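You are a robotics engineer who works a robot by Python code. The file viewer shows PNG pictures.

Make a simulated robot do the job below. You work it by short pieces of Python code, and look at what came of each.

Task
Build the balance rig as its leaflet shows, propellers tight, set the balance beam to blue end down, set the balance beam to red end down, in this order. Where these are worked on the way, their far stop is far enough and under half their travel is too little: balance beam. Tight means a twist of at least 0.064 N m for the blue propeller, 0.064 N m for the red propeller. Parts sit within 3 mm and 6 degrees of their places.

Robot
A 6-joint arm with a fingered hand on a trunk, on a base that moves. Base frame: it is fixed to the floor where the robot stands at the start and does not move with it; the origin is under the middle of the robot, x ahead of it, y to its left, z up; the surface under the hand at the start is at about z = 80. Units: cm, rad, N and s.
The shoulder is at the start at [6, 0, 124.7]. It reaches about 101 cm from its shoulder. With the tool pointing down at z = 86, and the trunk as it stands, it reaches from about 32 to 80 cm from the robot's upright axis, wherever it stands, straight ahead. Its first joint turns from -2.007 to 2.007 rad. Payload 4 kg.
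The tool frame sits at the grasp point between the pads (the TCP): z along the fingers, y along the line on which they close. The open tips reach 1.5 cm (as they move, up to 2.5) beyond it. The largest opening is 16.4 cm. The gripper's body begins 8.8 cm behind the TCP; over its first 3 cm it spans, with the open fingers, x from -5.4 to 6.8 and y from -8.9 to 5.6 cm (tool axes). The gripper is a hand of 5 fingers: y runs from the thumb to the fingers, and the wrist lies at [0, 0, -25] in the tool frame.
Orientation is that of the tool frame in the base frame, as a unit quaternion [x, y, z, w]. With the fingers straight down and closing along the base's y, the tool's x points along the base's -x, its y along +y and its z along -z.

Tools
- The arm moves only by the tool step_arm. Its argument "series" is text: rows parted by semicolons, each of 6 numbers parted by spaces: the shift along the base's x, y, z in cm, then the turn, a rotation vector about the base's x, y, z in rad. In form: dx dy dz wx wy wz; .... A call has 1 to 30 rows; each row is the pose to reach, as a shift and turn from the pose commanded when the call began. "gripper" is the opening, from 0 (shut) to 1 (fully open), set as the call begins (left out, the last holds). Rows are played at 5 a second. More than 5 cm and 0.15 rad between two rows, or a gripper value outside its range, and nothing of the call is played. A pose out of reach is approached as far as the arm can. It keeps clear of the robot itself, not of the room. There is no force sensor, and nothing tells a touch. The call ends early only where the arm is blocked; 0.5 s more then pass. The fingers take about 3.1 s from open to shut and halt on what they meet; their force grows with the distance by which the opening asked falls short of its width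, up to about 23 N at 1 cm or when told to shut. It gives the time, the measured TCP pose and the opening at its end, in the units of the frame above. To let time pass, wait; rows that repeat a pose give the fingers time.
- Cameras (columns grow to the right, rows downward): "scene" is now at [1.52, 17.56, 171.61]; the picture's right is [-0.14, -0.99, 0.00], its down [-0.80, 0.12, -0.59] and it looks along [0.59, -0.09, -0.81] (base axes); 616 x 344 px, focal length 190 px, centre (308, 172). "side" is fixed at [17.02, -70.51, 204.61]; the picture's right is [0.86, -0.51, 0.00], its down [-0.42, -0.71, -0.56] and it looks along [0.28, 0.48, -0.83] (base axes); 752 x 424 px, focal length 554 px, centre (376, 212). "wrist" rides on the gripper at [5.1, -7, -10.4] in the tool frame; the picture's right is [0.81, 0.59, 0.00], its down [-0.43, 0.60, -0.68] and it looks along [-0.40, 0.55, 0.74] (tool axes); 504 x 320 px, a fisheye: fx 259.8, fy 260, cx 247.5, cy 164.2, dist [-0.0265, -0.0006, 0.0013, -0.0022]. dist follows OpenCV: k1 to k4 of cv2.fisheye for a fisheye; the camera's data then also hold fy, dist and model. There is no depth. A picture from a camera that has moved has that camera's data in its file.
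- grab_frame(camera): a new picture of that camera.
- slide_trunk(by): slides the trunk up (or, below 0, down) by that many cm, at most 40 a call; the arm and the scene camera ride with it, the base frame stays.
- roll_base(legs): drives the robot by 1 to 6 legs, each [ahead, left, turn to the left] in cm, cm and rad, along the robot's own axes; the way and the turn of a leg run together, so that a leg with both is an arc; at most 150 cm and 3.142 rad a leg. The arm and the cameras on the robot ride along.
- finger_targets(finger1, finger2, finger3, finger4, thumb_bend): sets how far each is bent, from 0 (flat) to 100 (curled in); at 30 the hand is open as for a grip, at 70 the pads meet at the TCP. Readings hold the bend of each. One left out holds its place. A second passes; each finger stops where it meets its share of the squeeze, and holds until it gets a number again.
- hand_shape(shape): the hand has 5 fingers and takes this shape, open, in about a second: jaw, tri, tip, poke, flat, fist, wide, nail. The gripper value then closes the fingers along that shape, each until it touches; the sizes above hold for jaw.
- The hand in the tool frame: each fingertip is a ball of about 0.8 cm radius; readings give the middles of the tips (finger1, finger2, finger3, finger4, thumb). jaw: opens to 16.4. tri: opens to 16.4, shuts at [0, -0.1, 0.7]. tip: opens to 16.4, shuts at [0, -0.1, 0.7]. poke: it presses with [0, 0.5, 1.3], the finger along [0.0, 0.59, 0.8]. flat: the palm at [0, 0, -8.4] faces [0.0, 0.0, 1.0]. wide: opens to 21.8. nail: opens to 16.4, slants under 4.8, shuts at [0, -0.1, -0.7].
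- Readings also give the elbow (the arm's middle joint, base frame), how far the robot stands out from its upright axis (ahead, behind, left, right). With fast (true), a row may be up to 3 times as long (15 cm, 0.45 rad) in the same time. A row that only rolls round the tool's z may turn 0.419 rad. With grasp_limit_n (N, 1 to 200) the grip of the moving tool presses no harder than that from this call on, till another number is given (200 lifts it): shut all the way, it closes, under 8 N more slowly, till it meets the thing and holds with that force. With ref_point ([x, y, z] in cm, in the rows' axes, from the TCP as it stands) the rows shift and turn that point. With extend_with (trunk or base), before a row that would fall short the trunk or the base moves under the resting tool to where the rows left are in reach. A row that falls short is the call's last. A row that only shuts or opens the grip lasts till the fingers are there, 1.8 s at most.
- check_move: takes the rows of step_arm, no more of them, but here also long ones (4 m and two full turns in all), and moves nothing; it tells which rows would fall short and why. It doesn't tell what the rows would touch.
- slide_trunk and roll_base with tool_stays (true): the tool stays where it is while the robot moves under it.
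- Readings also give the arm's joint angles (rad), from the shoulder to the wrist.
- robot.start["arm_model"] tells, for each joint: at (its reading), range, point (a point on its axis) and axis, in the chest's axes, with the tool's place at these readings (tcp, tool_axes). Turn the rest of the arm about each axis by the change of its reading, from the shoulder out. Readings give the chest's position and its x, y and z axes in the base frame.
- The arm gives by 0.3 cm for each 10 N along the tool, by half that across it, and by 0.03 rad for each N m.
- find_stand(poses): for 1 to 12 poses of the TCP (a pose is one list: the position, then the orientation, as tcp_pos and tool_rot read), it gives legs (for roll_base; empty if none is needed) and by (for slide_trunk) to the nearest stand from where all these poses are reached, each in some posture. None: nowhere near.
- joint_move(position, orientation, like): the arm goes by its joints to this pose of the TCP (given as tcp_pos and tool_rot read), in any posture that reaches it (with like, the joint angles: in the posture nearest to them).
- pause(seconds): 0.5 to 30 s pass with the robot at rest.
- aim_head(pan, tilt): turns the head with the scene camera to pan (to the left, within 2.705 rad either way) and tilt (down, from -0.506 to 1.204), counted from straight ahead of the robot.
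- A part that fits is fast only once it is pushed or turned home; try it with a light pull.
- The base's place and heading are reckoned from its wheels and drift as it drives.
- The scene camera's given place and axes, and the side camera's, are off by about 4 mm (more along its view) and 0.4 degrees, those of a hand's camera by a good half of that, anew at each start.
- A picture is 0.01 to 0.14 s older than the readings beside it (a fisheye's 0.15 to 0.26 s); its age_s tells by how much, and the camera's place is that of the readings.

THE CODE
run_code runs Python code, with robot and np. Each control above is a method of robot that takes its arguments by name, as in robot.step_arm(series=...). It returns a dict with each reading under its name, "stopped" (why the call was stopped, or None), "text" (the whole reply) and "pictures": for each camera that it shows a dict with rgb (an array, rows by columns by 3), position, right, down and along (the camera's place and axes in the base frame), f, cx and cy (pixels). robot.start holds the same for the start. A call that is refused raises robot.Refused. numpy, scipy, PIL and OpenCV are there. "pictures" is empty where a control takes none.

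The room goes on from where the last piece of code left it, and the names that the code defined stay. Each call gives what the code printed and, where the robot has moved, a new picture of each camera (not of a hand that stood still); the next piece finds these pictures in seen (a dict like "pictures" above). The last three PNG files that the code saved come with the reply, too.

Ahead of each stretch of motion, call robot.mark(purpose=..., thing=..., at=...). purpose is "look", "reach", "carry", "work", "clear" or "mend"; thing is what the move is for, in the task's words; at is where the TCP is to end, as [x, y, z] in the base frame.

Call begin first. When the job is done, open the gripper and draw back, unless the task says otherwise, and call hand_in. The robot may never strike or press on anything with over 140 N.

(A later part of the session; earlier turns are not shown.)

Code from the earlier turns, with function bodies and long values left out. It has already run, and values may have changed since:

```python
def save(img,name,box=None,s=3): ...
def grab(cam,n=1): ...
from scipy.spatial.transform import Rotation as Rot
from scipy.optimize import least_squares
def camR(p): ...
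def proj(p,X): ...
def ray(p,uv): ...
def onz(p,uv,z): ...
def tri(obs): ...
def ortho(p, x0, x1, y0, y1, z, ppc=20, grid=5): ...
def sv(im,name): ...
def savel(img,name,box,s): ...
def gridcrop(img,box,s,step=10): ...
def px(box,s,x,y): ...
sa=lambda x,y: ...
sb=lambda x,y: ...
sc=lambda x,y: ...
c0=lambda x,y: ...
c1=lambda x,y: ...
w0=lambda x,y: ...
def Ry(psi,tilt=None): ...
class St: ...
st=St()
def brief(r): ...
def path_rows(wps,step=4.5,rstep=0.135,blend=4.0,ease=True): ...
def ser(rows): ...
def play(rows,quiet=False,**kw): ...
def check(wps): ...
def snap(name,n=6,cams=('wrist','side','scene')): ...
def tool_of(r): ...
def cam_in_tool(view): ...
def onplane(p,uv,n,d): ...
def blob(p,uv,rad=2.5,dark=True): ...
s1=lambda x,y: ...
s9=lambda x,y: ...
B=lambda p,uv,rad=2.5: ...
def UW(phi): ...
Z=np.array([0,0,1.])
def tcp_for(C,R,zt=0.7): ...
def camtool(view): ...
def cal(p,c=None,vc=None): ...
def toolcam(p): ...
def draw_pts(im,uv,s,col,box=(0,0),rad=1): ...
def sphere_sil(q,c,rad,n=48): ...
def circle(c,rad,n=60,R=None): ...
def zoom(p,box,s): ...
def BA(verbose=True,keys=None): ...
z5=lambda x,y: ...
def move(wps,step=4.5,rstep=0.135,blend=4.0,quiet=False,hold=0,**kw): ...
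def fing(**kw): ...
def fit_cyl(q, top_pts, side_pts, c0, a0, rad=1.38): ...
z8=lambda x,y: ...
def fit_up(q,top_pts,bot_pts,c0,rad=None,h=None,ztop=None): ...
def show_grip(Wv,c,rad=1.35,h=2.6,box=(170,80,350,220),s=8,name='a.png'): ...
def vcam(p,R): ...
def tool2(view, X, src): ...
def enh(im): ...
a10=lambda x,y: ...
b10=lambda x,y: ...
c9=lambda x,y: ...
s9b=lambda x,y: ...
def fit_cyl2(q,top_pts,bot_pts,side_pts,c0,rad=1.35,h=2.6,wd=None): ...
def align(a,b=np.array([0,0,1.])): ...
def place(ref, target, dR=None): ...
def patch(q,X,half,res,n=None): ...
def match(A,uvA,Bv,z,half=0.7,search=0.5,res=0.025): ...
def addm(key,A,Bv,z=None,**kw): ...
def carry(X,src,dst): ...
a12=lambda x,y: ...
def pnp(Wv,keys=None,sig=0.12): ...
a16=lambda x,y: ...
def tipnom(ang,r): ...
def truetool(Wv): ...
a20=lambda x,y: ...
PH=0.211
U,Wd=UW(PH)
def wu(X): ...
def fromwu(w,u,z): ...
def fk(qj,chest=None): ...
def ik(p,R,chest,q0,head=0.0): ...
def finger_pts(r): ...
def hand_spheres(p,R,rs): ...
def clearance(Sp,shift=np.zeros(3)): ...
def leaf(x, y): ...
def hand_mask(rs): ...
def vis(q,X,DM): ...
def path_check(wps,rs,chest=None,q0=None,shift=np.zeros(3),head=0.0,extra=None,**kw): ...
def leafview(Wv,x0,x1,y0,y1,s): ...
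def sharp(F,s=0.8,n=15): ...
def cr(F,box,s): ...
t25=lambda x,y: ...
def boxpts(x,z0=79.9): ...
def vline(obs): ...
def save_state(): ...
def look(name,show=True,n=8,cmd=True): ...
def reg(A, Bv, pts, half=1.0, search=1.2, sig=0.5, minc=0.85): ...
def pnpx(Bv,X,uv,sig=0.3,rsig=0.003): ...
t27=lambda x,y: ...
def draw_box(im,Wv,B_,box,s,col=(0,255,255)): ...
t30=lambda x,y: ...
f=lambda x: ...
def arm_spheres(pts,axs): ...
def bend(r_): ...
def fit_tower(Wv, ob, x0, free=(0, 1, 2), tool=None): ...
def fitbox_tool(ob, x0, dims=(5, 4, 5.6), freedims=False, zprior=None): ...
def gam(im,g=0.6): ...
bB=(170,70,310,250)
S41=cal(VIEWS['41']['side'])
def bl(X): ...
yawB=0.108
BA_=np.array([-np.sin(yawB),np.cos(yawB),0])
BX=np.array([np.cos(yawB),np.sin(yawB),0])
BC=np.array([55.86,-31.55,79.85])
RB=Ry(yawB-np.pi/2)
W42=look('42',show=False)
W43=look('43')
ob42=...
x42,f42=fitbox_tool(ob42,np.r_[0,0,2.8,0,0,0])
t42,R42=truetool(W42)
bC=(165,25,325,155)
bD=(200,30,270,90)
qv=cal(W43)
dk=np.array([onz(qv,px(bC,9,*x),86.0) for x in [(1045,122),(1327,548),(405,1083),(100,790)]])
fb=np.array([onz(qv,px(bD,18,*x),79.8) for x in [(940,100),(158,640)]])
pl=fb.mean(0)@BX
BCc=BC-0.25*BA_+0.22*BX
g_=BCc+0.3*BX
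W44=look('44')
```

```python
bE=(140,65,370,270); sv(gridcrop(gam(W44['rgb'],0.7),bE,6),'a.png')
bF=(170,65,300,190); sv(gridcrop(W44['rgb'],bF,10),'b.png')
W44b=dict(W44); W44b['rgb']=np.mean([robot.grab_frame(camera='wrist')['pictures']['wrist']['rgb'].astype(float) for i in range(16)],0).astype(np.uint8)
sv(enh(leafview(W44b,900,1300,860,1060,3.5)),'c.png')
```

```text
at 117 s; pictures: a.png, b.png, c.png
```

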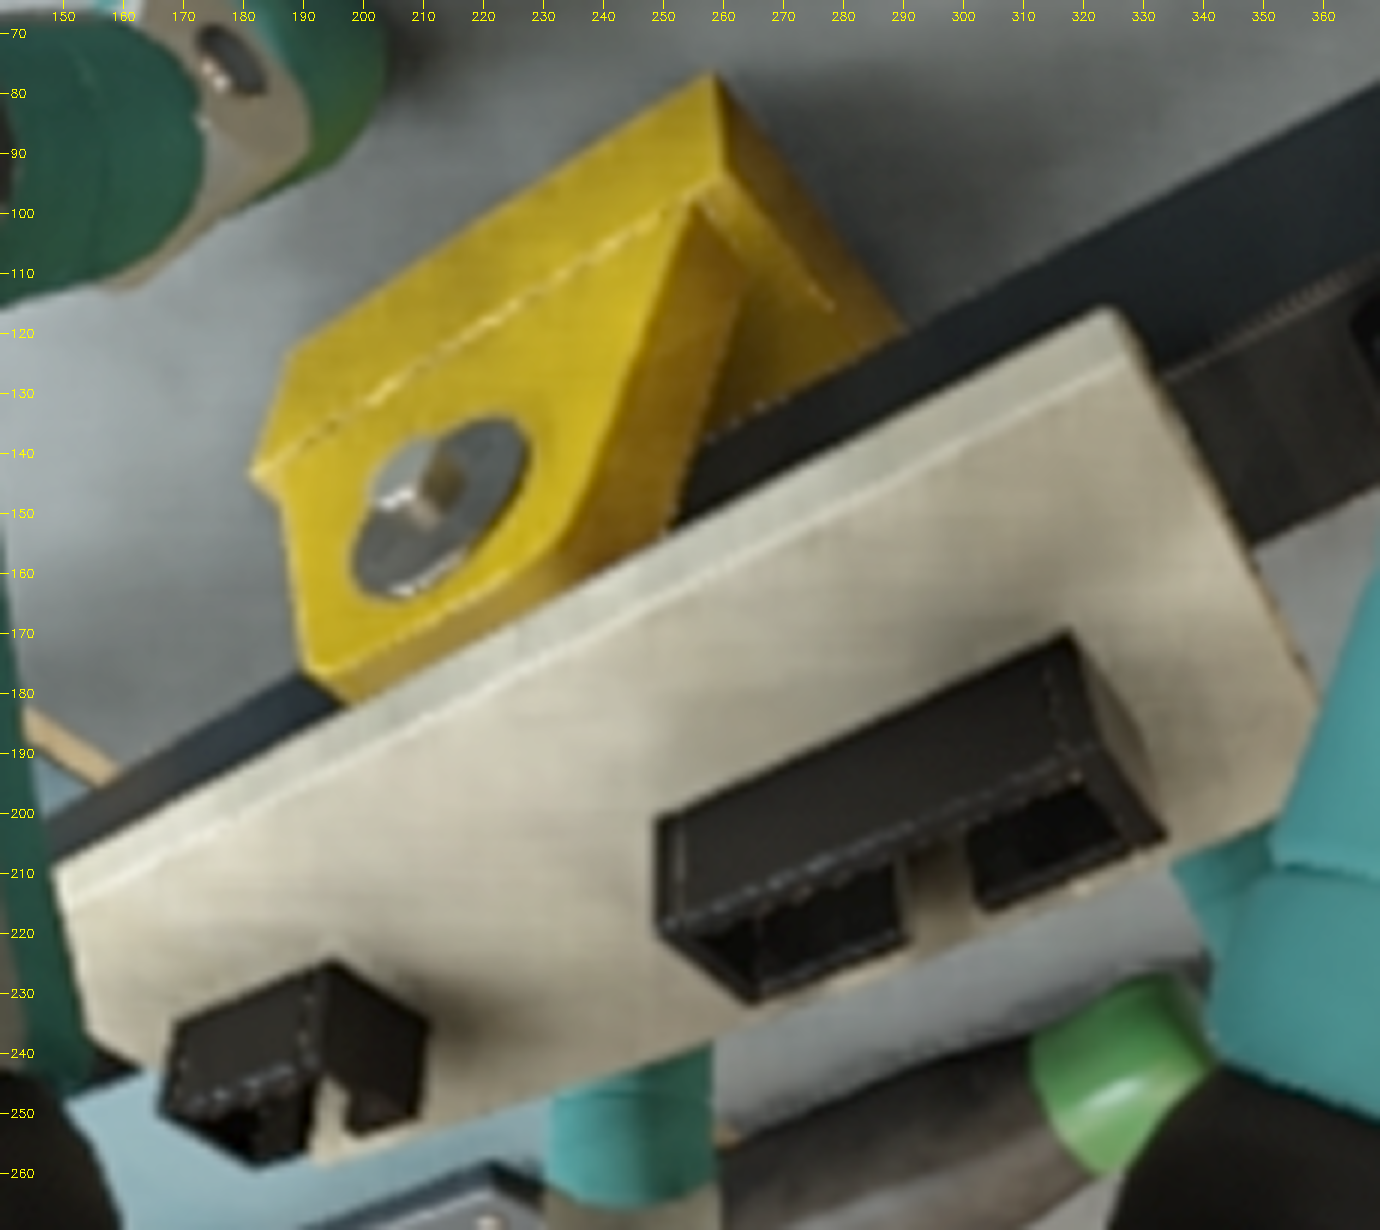

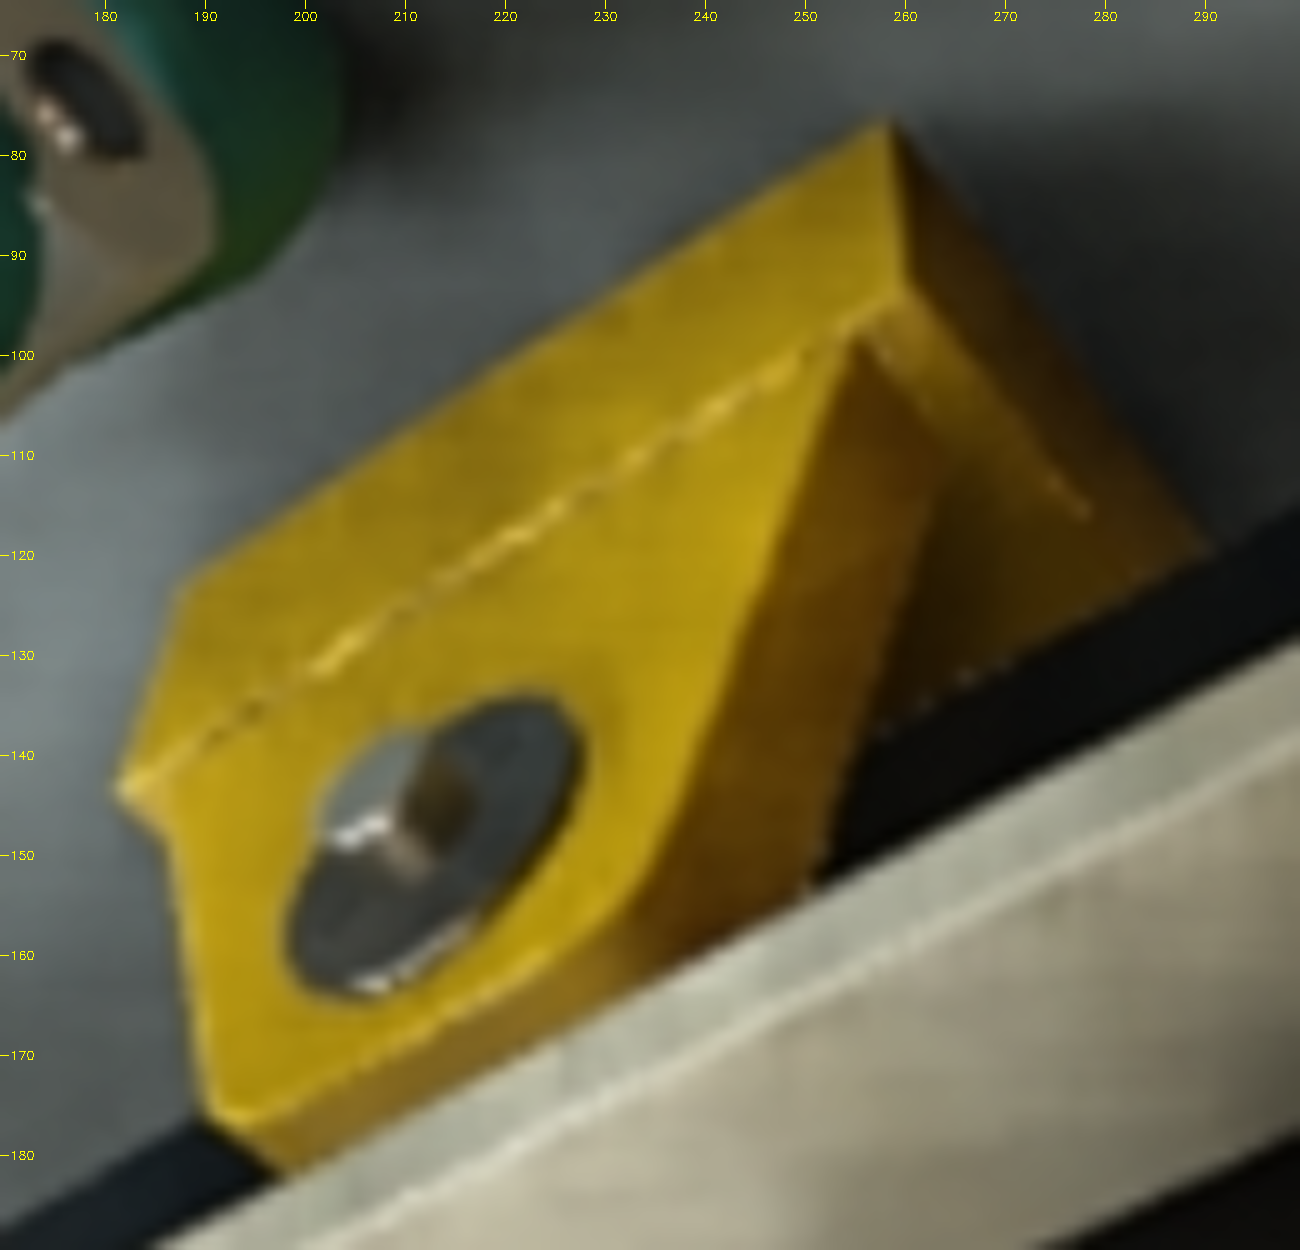

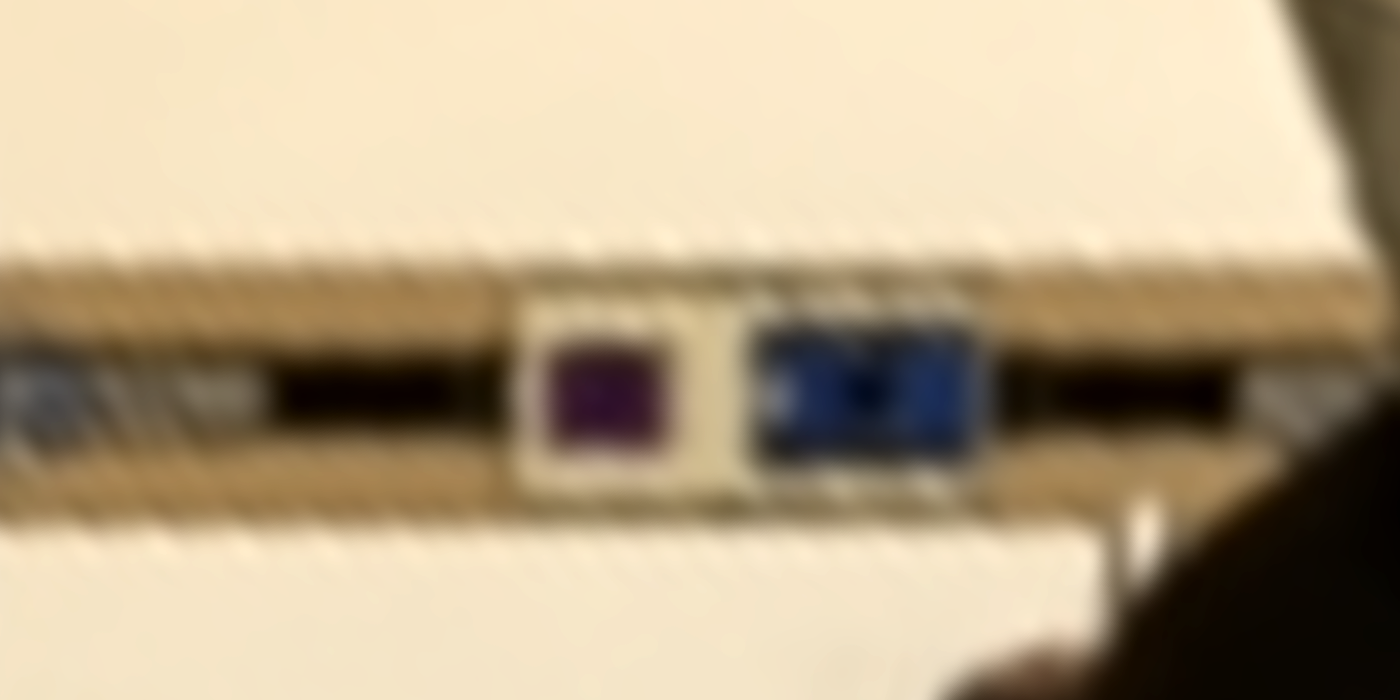

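```python
q43,q44=cal(W43),cal(W44)
BC=BCc.copy()
pairs={'fbR':(px(bD,18,940,100),px(bF,10,890,116)),'fbL':(px(bD,18,158,640),px(bF,10,178,592)),'ftR':(px(bD,18,935,215),px(bF,10,912,290)),'ftL':(px(bD,18,100,775),px(bF,10,112,793)),
'chR':(px(bD,18,910,255),px(bF,10,857,337)),
'dkR':(px(bC,9,1050,135),px(bE,6,1135,345)),'dkL':(px(bC,9,100,790),px(bE,6,65,905)),
'LbR':(px(bC,9,1042,372),px(bE,6,1070,628)),'LbL':(px(bC,9,731,563),px(bE,6,653,820)),'LtL':(px(bC,9,728,612),px(bE,6,655,932)),'LtfL':(px(bC,9,807,712),px(bE,6,750,1005)),'LtfR':(px(bC,9,1132,521),px(bE,6,1170,838)),
'SbR':(px(bC,9,448,743),px(bE,6,331,960)),'SbL':(px(bC,9,288,852),px(bE,6,174,1023)),'StL':(px(bC,9,276,905),px(bE,6,157,1113)),'StfL':(px(bC,9,355,991),px(bE,6,252,1169)),'StfR':(px(bC,9,526,886),px(bE,6,419,1118)),'SbfR':(px(bC,9,530,825),px(bE,6,432,1020))}
BM={}
for k,(a_,b_) in pairs.items():
    X,e=tri([(q43,a_),(q44,b_)]); BM[k]=bl(X)[0]; print(k,np.round(BM[k],2),np.round(np.ravel(e),1))
```

```text
fbR [ 2.51 -2.02  0.05] [ 0.5 -0.1 -0.9  0.1]
fbL [-2.36 -2.03  0.21] [ 0.1  0.  -0.2 -0.1]
ftR [ 2.45 -1.95  1.89] [ 1.1 -0.2 -1.9  0.3]
ftL [-2.37 -2.05  2.08] [ 0.3  0.1 -0.4 -0.1]
chR [ 2.19 -1.9   1.97] [ 0.2 -0.  -0.4  0. ]
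dkR [ 4.72 -2.12  6.42] [ 0.8 -0.4 -1.7  0.9]
dkL [-5.3  -1.26  4.93] [ 4.2  1.2 -6.6 -1.6]
LbR [ 3.65 -0.54  6.36] [ 0.5 -0.2 -1.1  0.4]
LbL [ 0.8 -0.5  6.3] [ 0.4 -0.  -0.7  0. ]
LtL [ 0.79 -0.5   7.16] [ 0.6 -0.  -1.1  0. ]
LtfL [0.78 0.56 7.13] [ 0.7 -0.1 -1.2  0.1]
LtfR [3.67 0.49 7.21] [ 0.5 -0.2 -0.9  0.3]
SbR [-2.   -0.51  6.31] [ 0.4  0.1 -0.8 -0.1]
SbL [-3.79 -0.49  6.27] [ 0.4  0.1 -0.7 -0.2]
StL [-3.75 -0.49  7.1 ] [ 0.3  0.1 -0.5 -0.1]
StfL [-3.81  0.56  7.09] [ 0.3  0.1 -0.4 -0.1]
StfR [-1.99  0.56  7.11] [ 0.1  0.  -0.2 -0. ]
SbfR [-1.95  0.52  6.29] [ 0.5  0.1 -0.9 -0.1]
at 117 s; pictures: none, as the robot has not moved
```

```python
r=play([(st.p,st.R)]*4,gripper=0.21,grasp_limit_n=20)
W45=look('45')
```

```text
t 118.6 tcp [56.0, -31.71, 81.7] rot [0.664, 0.748, 0.002, -0.001] open 4.34 stopped None
  err [-0.4   0.03 -0.02] rot err(mrad) [ 4.31 -1.18 10.84] joints [0.572, 1.08, 0.0, 1.454, 0.007, 0.604, -0.698]
  bend [16.0, 62.0, 62.0, 25.0, 59.0] tips [[10.01, -3.34, 0.09], [1.34, 2.12, 0.62], [-1.45, 2.1, 0.57], [-9.2, -2.97, 0.41], [-0.03, -2.94, 0.63]]
camtool err [-0.47 -0.04 -0.07] [ 4.81 -1.71 12.54]
at 119 s; pictures: scene, wrist, side, w.png
```

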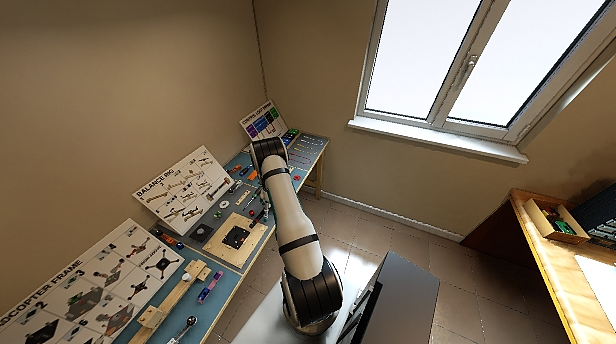

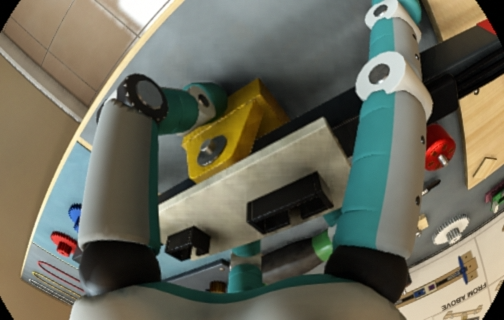

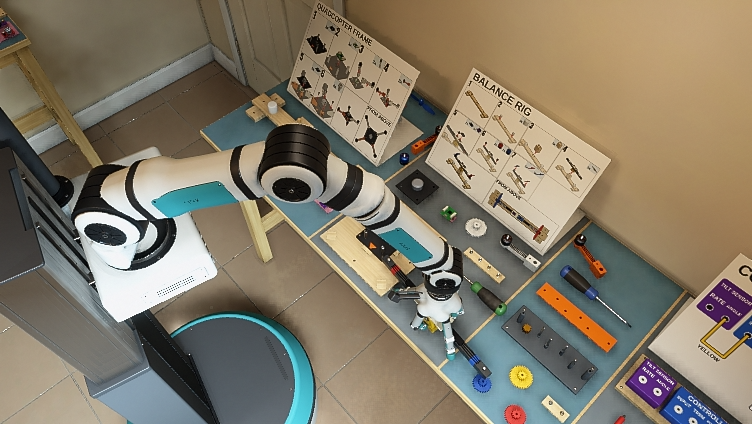

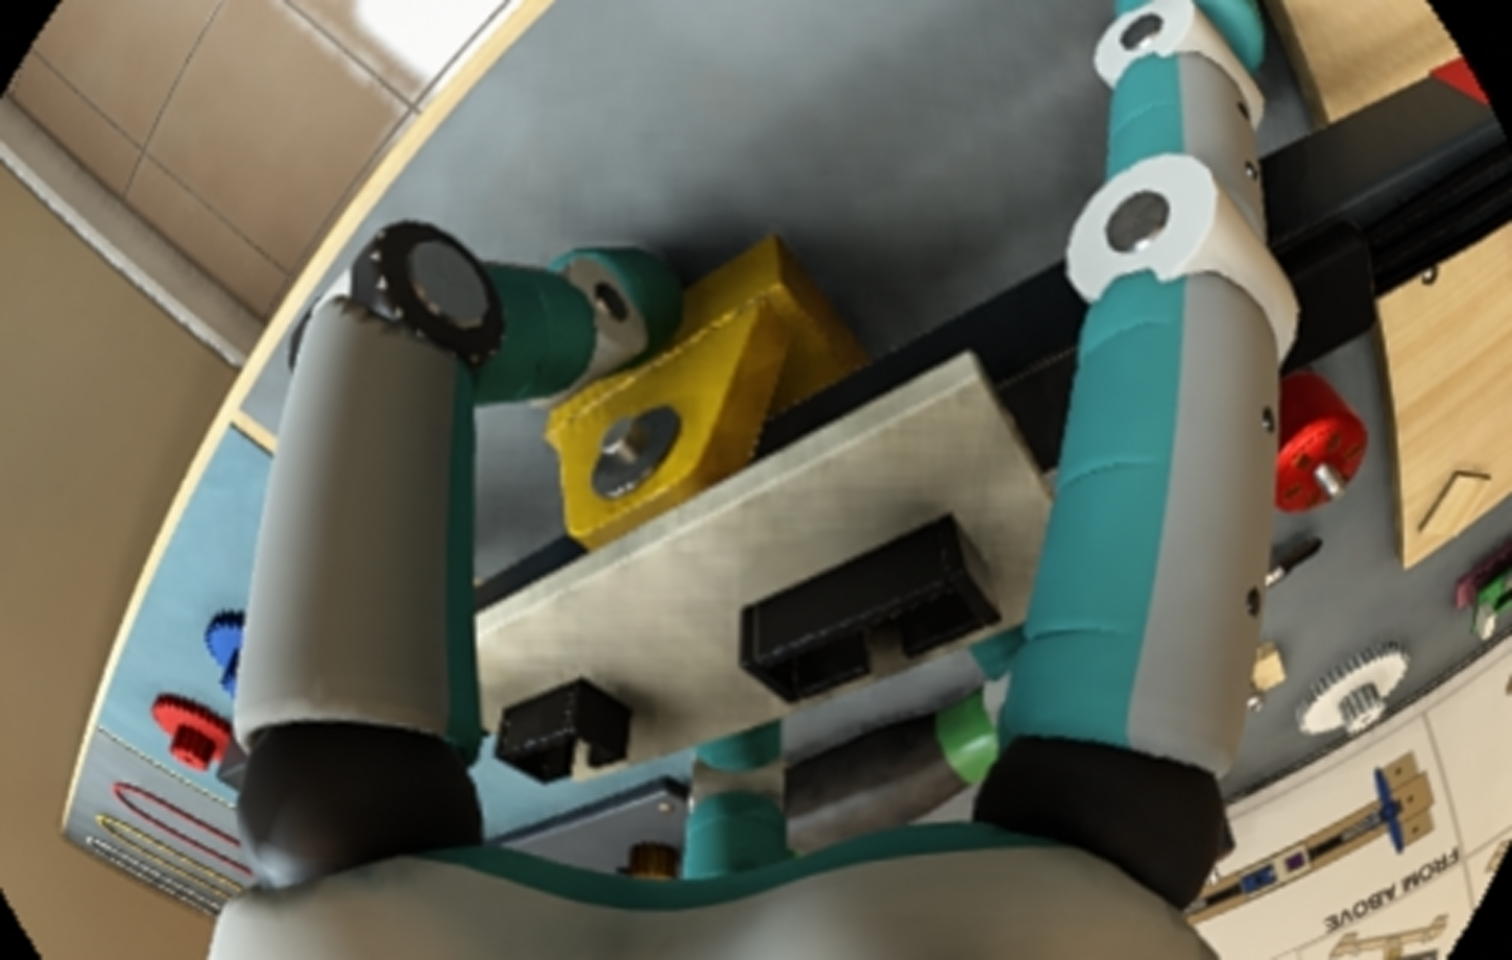

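```python
print(robot.grab_frame(camera='side').keys())
robot.mark(purpose='carry',thing='beam',at=[54.6,33.4,90.0])
r=move([(st.p+[0,0,6.0],RB)],step=2.5,hold=2)
W46=look('46')
```

```text
dict_keys(['stopped', 'text', 'taken', 'pictures'])
t 119.9 tcp [56.06, -31.65, 87.8] rot [0.664, 0.748, 0.002, -0.001] open 4.34 stopped None
  err [-0.34  0.09  0.08] rot err(mrad) [ 4.31 -1.18 10.84] joints [0.571, 0.949, 0.0, 1.518, 0.005, 0.672, -0.696]
  bend [16.0, 62.0, 62.0, 26.0, 59.0] tips [[10.01, -3.34, 0.09], [1.54, 2.12, 0.61], [-1.45, 2.1, 0.57], [-9.01, -2.86, 0.38], [-0.03, -2.94, 0.63]]
camtool err [-0.36 -0.13  0.12] [ 3.71  0.21 12.04]
at 120 s; pictures: scene, wrist, side, w.png
```

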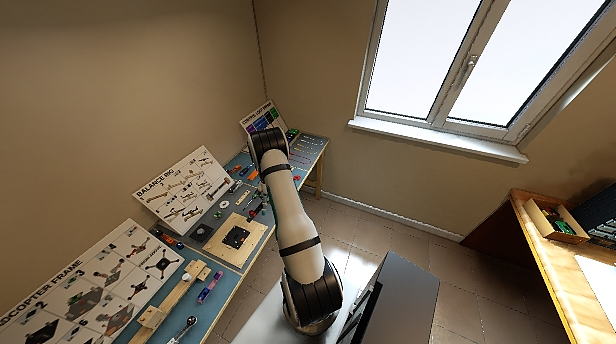

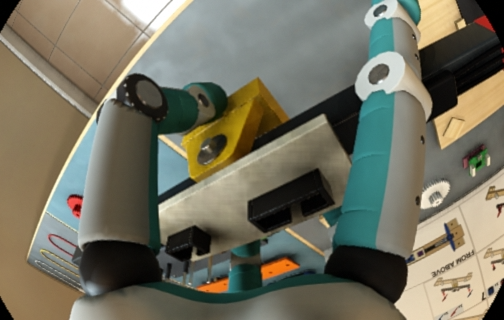

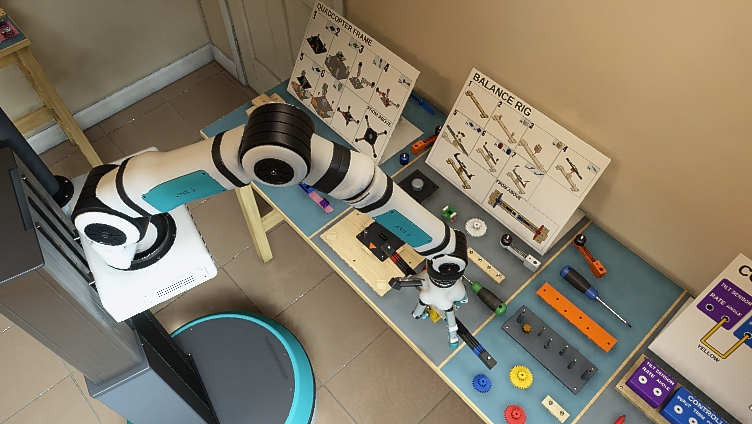

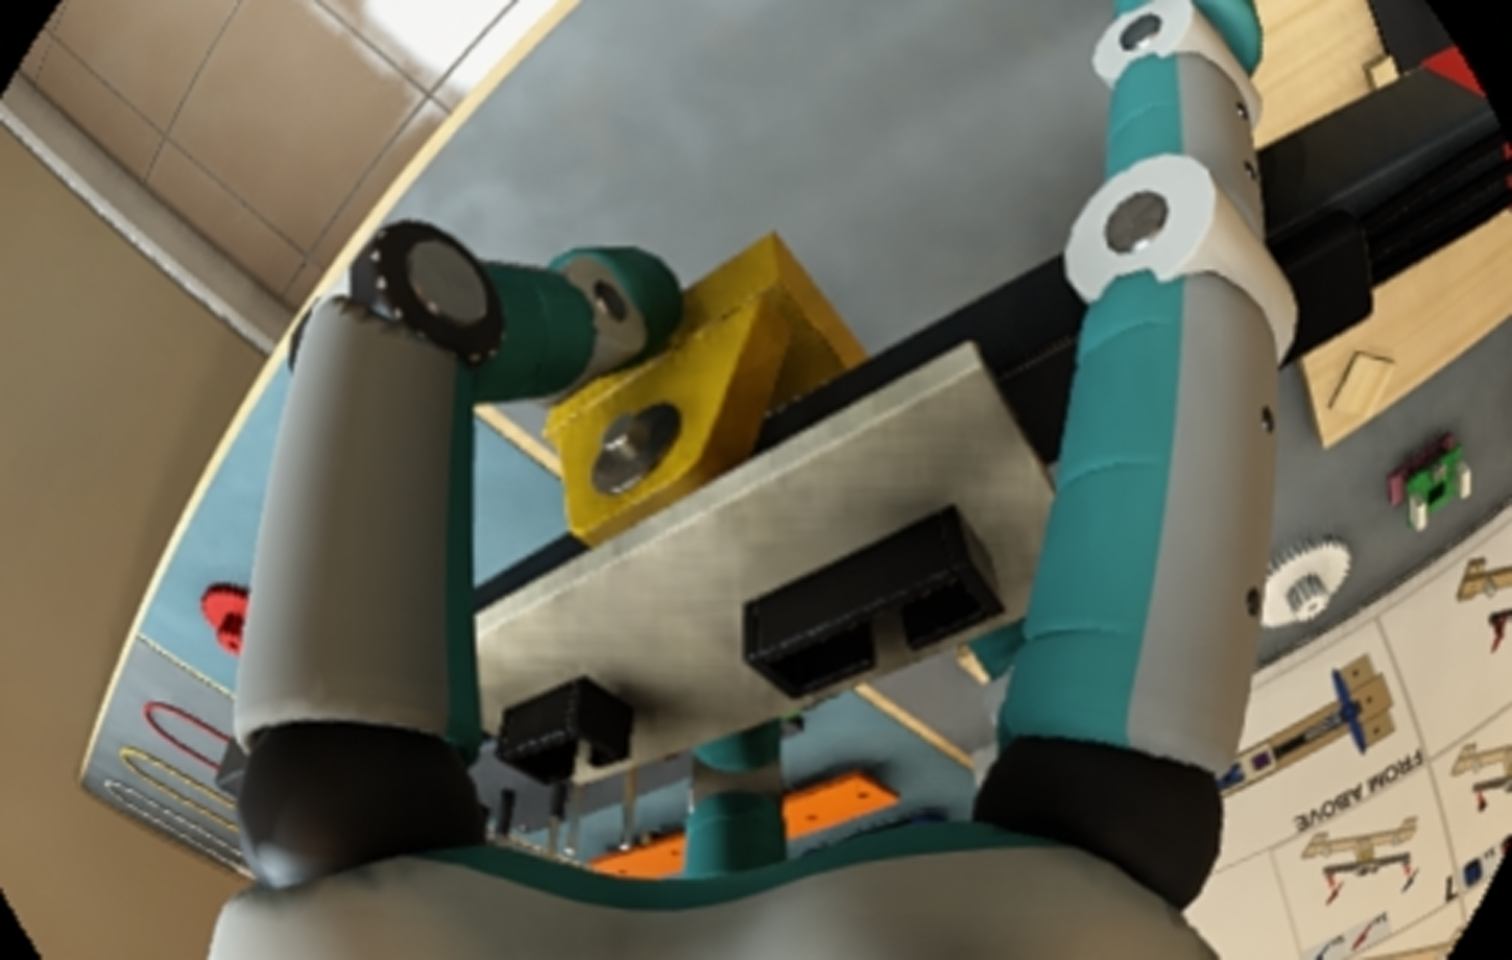

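```python
psi0=yawB-np.pi/2; psi1=PH+np.pi/2-0.008; RP=Ry(psi1)
TC=fromwu(60.47,21.3,88.05)
bc_tool=np.array([0.07,-0.3,1.87])
goal=TC-RP.apply(bc_tool); goal[2]=98.3
ps=lambda t:Ry(psi0+(psi1-psi0)*t)
wps=[(fromwu(48.5,-38,94),ps(0.08)),(fromwu(50,-20,98.5),ps(0.36)),(fromwu(52.5,-2,99.5),ps(0.65)),(fromwu(57.5,14,99.3),ps(0.92)),(goal,RP)]
ex=np.array([[x,-0.3,-2.5,1.4] for x in np.linspace(-18,18,13)])
path_check(wps,[10.5,2.6,2.6,9.5,2.9],extra=ex,step=4.0,rstep=0.135)
rows=path_rows(wps,step=4.0,rstep=0.135)
ends=np.array([[p+R.apply([x,0,-2.5]) for x in(-18.3,18.3)] for p,R in rows]).reshape(-1,3); print(ends.min(0),ends.max(0))
print(check(wps) if False else '')
r=play(rows+[rows[-1]]*2)
W47=look('47')
```

```text
26 rows; ik ok True hand {'wall': 29.5, 'table': 7.9, 'quad': 9.8, 'rig': 19.4} arm {'wall': 35.5, 'table': 30.4, 'quad': 25.1, 'rig': 40.2} 
  q end [-0.6   0.74  0.    1.59  0.    0.82 -2.74] qmin [-0.6   0.46  0.    1.55 -0.    0.63 -2.74] qmax [ 0.55  0.91  0.    2.05  0.    0.82 -0.72]
[ 34.32 -48.49  91.89] [ 71.01  51.42 101.97]

t 126.3 tcp [53.84, 33.53, 98.43] rot [0.777, -0.629, 0.002, 0.002] open 4.24 stopped None
  err [-0.52  0.03  0.13] rot err(mrad) [-5.63 -0.57  6.75] joints [-0.606, 0.719, 0.0, 1.611, -0.005, 0.81, -2.74]
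  bend [16.0, 62.0, 62.0, 26.0, 59.0] tips [[10.01, -3.34, 0.09], [1.47, 1.97, 0.67], [-1.48, 2.13, 0.57], [-9.01, -2.86, 0.38], [-0.03, -2.94, 0.63]]
camtool err [-0.34  0.12  0.16] [-6.49 -0.91  6.27]
at 126 s; pictures: scene, wrist, side, w.png
```

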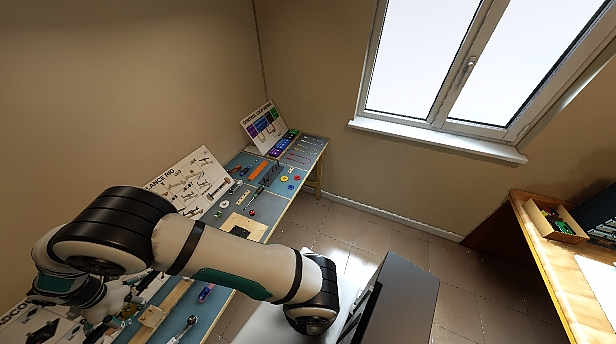

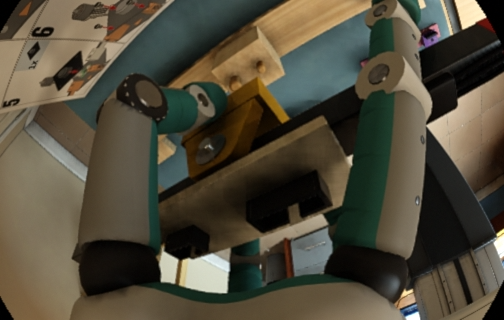

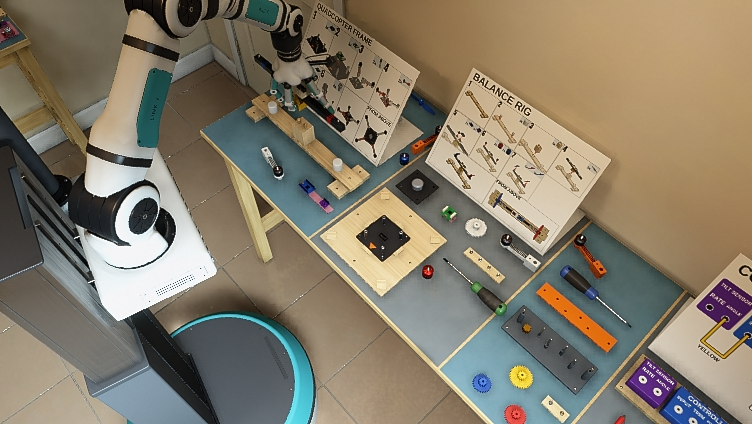

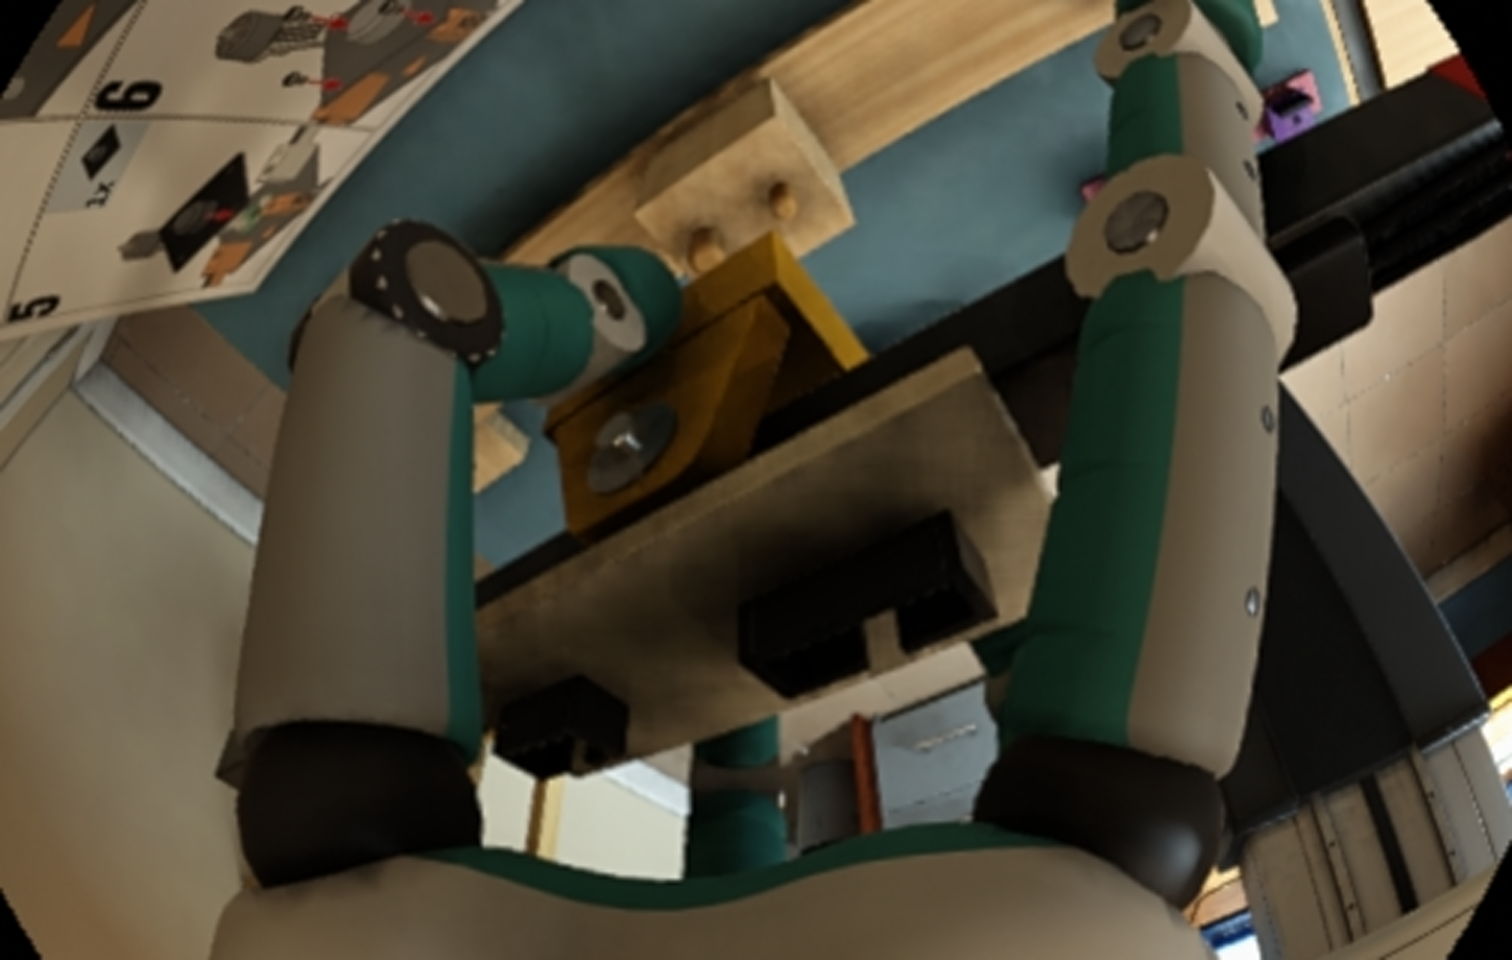

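```python
bG=(195,15,305,125); sv(gridcrop(W47['rgb'],bG,11),'a.png')
sv(gridcrop(gam(W47['rgb'],0.5),bE,6),'b.png')
sv(gridcrop(gam(W47['rgb'],0.55),bF,10),'c.png')
```

```text
at 126 s; pictures: a.png, b.png, c.png
```

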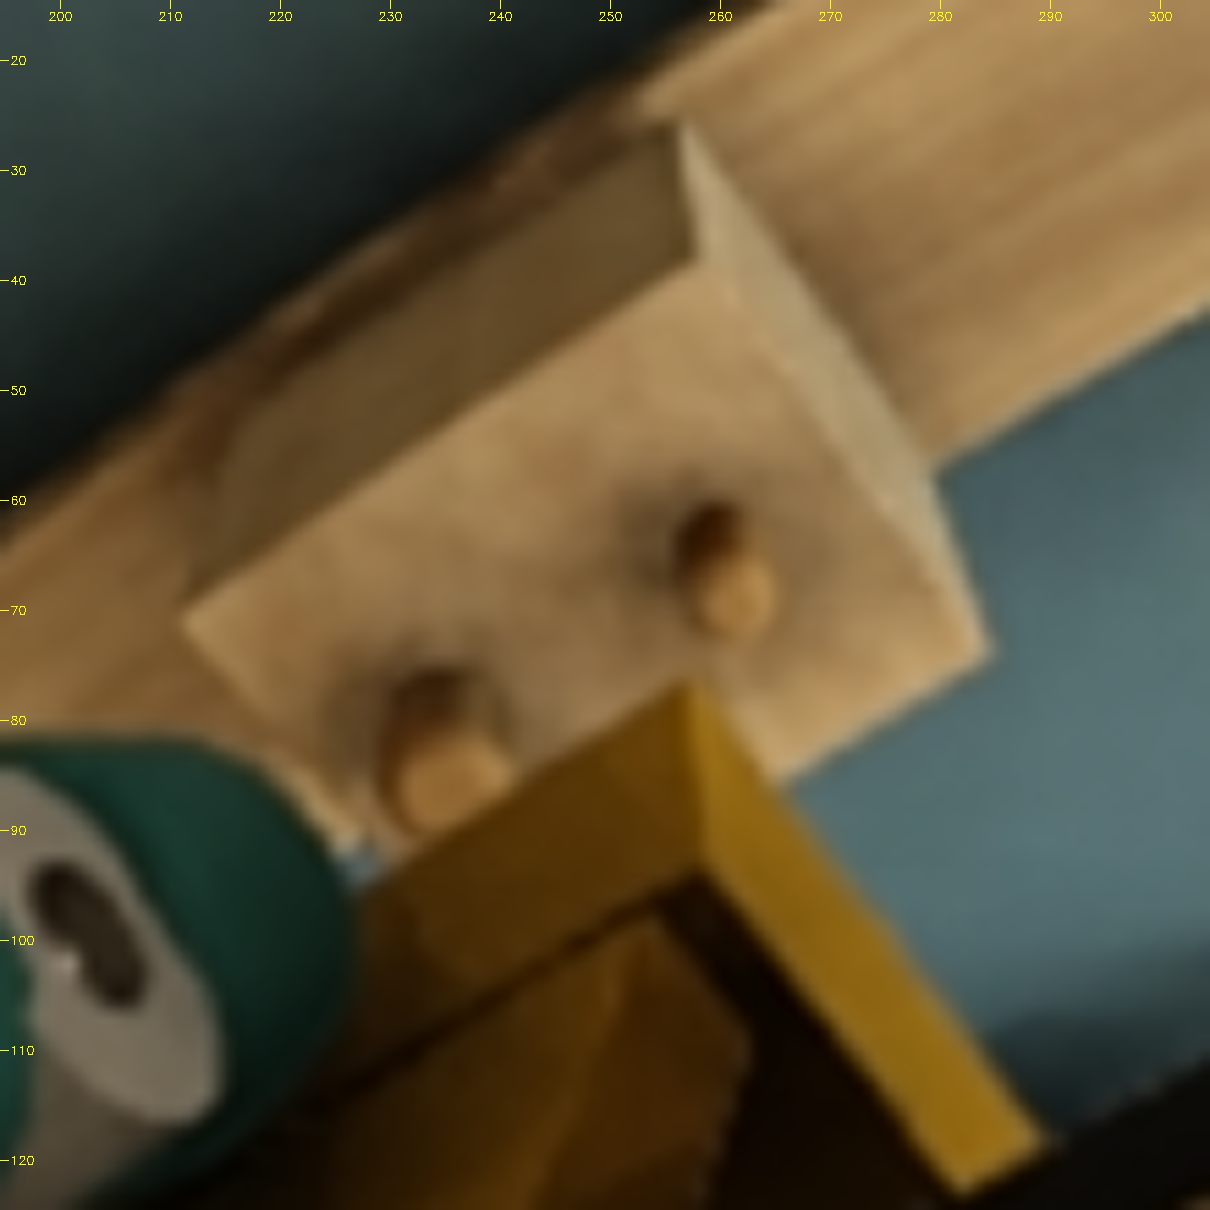

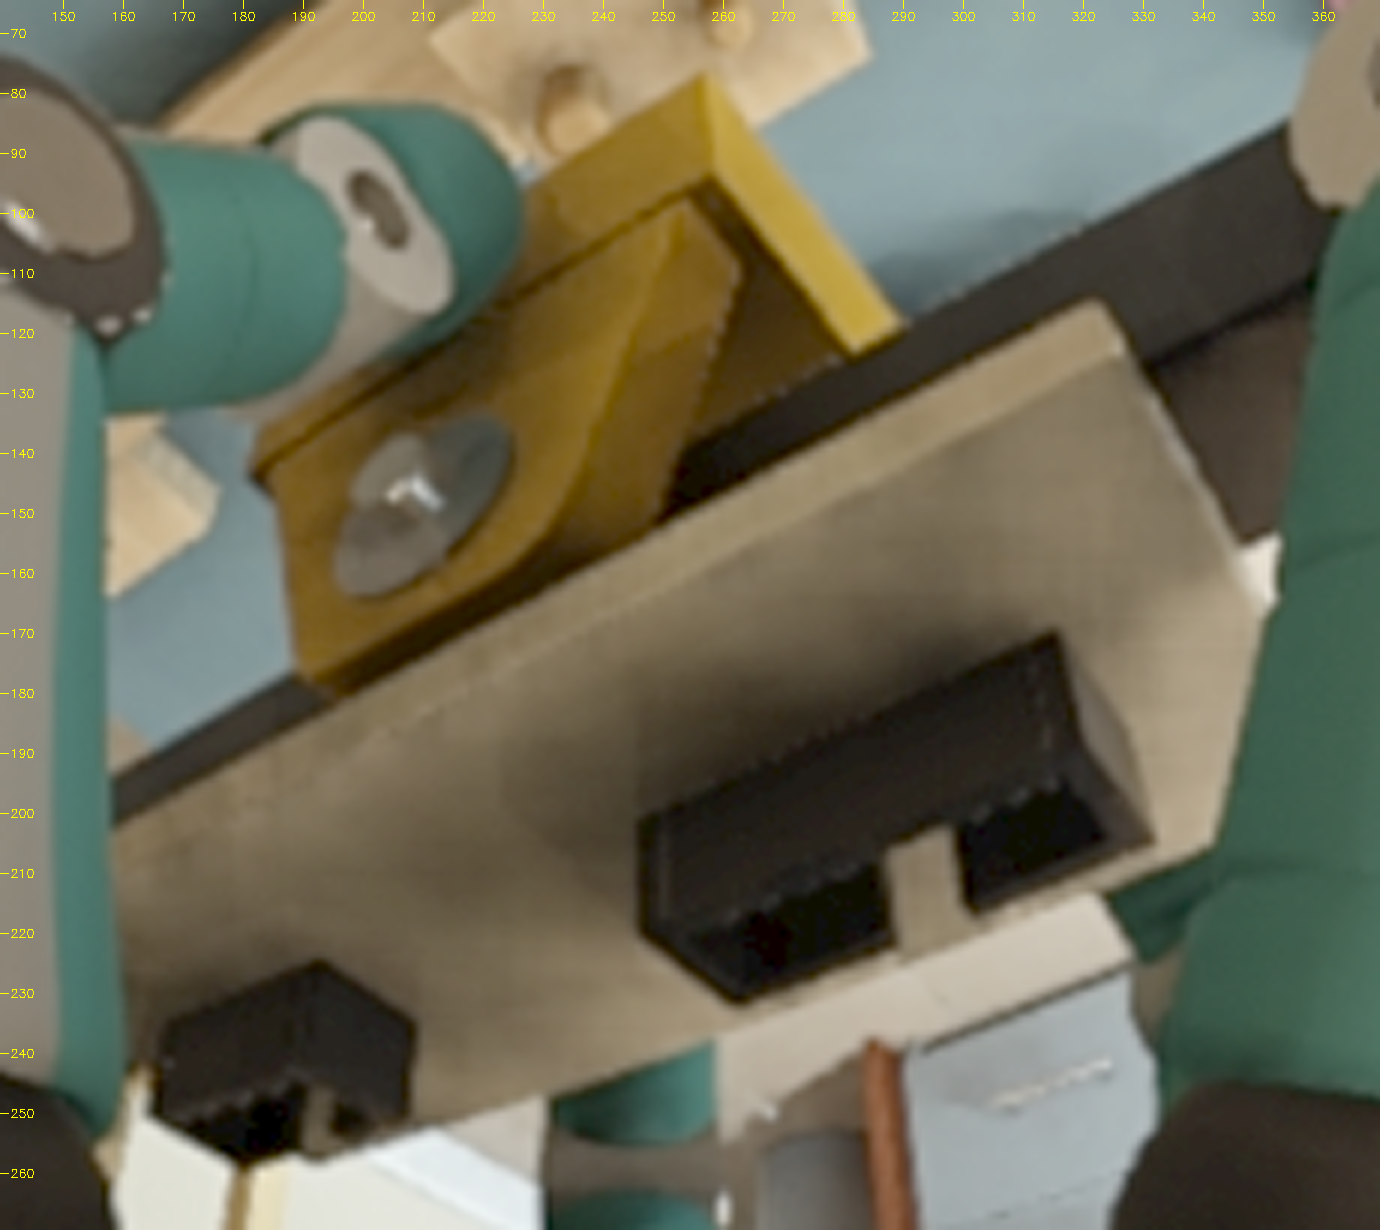

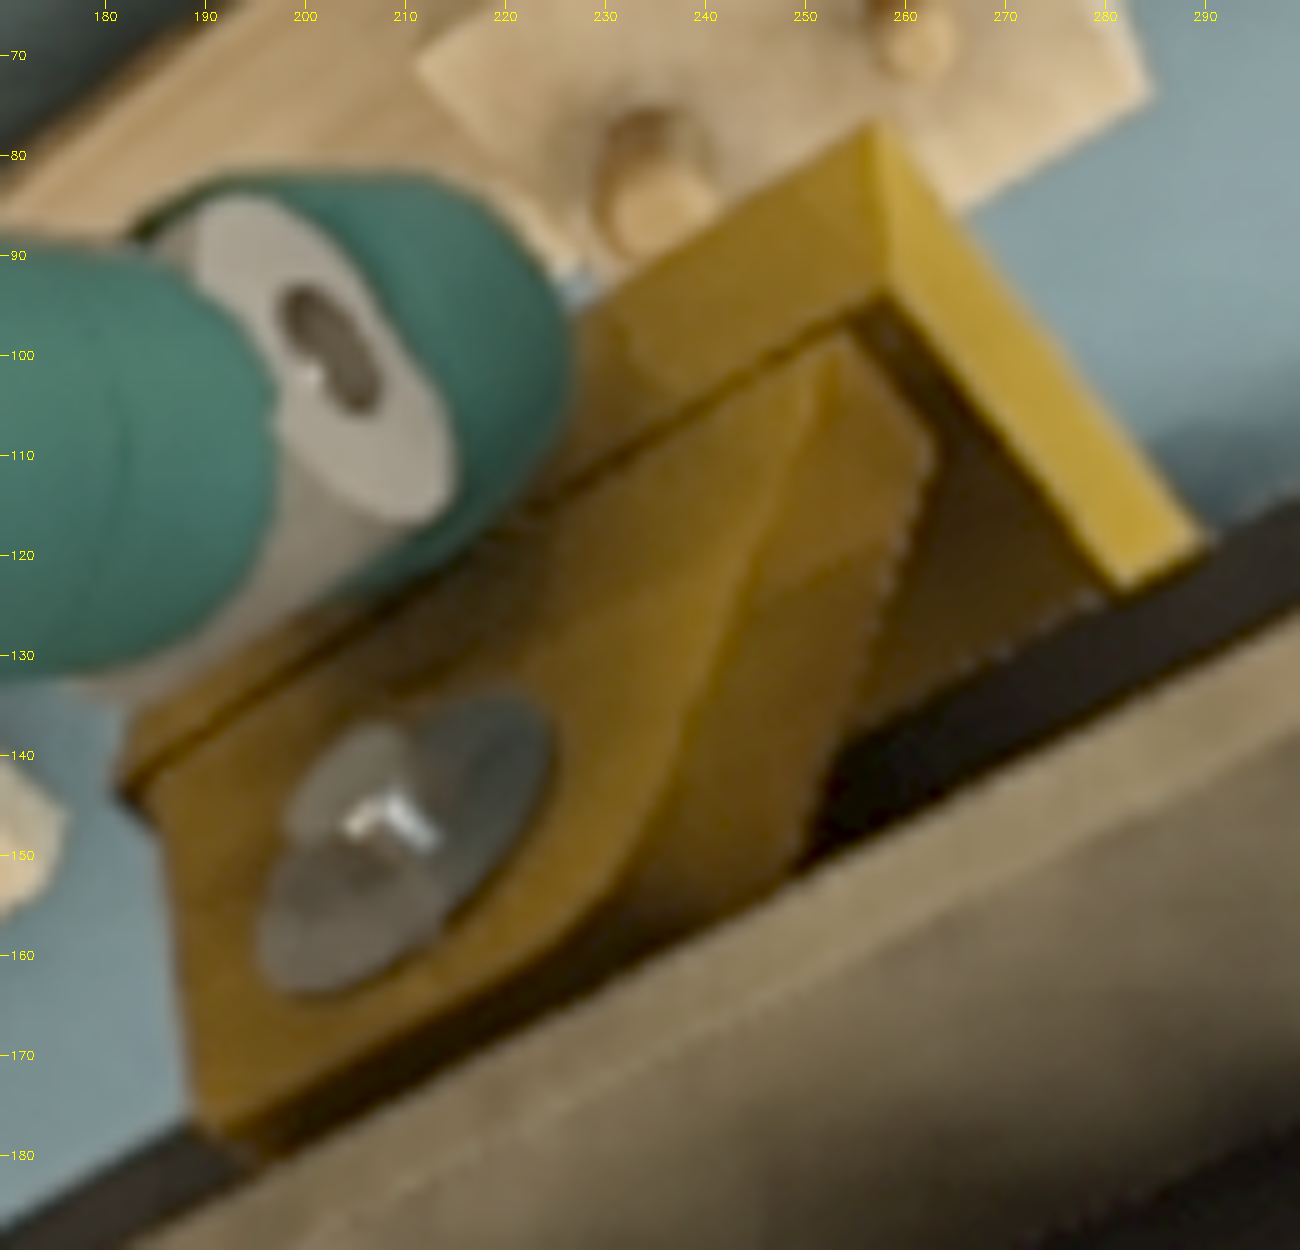

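```python
def unbl(L): L=np.atleast_2d(L); return BC+L[:,:1]*BA_+L[:,1:2]*BX+(L[:,2:3]+79.85-BC[2]-79.85*0)*Z*0+np.c_[np.zeros((len(L),2)),L[:,2]]
# model points: on the rays of view 44, nearest to the triangulated points
MP={}
for k in ['fbR','fbL','ftR','ftL','LbR','LbL','LtL','LtfL','LtfR','SbR','StfL','SbfR']:
    X=unbl(BM[k])[0]; d=ray(q44,pairs[k][1]); d=np.ravel(d); d=d/np.linalg.norm(d); MP[k]=q44['position']+d*((X-q44['position'])@d)
ob47={'fbR':px(bF,10,877,116),'ftR':px(bF,10,888,290),'ftL':px(bF,10,113,793),'LbR':px(bE,6,1057,629),'LbL':px(bE,6,637,820),'LtL':px(bE,6,638,932),'LtfL':px(bE,6,736,1005),'LtfR':px(bE,6,1157,843),'SbR':px(bE,6,320,958),'SbfR':px(bE,6,417,1022)}
def held_fit(MP,src,dst,ob,extra,sig=0.15,rsig=0.05):
    ks=list(ob); X=carry(np.array([MP[k] for k in ks]),src,dst); E=carry(extra,src,dst); c=E[0]; uv=np.array([ob[k] for k in ks]); q=cal(dst)
    T_=lambda x,X:c+x[:3]+Rot.from_rotvec(x[3:]).apply(X-c)
    s=least_squares(lambda x:np.r_[((proj(q,T_(x,X))-uv)/0.4).ravel(),x/np.r_[[sig]*3,[rsig]*3]],np.zeros(6),loss='soft_l1')
    print('held',np.round(s.x,3),np.round(s.fun[:-6]*0.4,1)); return T_(s.x,E)
fc=(MP['fbR']+MP['fbL'])/2+2.0*BX; fc[2]=79.9; print(bl(fc),bl(MP['fbR']),bl(MP['fbL']))
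EXB=np.array([fc,fc+Z,fc+BA_,MP['fbR']])
E47=held_fit(MP,W44,W47,ob47,EXB); print(wu(E47)); print('up',E47[1]-E47[0],'axis',wu(E47[2])-wu(E47[0]))
q47=cal(W47)
obT={(-1,1,1):px(bG,11,700,262),(-1,-1,1):px(bG,11,996,657),(1,1,1):px(bG,11,178,622),(-1,1,0):px(bG,11,680,115),(-1,-1,0):px(bG,11,930,478),(-.52,0,1.25):px(bG,11,737,608),(.52,0,1.25):px(bG,11,455,800)}
def tower_fit(q,ob,zs=0.1):
    ks=list(ob); L=np.array(ks)*[2.5,2,5.6]; uv=np.array([ob[k] for k in ks])
    P_=lambda x,L:fromwu(x[0],x[1],x[2])+Rot.from_rotvec([0,0,x[3]]).apply(L[:,:1]*U+L[:,1:2]*Wd+L[:,2:]*Z)
    s=least_squares(lambda x:np.r_[((proj(q,P_(x,L))-uv)/0.4).ravel(),(x[2]-82.4)/zs],[60.5,21.3,82.45,0],loss='soft_l1'); print('tower',s.x,np.round(s.fun*0.4,1)); return s.x
xT=tower_fit(q47,obT)
```

```text
[[ 0.1  -0.01  0.05]] [[ 2.55 -2.    0.05]] [[-2.35 -2.02  0.21]]
held [ 0.02  0.04  0.02 -0.01  0.    0.  ] [ 0.2  0.   0.9 -0.  -1.2 -0.  -0.3 -0.   0.2  0.1  0.1  0.1 -0.1  0.3
 -0.2 -0.4 -0.2  0.2  0.6 -0.3]
[[60.51 21.3  96.5 ]
 [60.52 21.31 97.5 ]
 [60.5  20.3  96.5 ]
 [62.47 18.83 96.5 ]]
up [0.   0.01 1.  ] axis [-0.01 -1.    0.01]
tower [60.11 21.07 82.39  0.  ] [ 0.5 -0.1  0.2  0.1  0.2  0.4 -0.   0.1 -0.7 -3.5 -0.   0.2 -0.4 -0.2
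 -0. ]
at 126 s; pictures: none, as the robot has not moved
```

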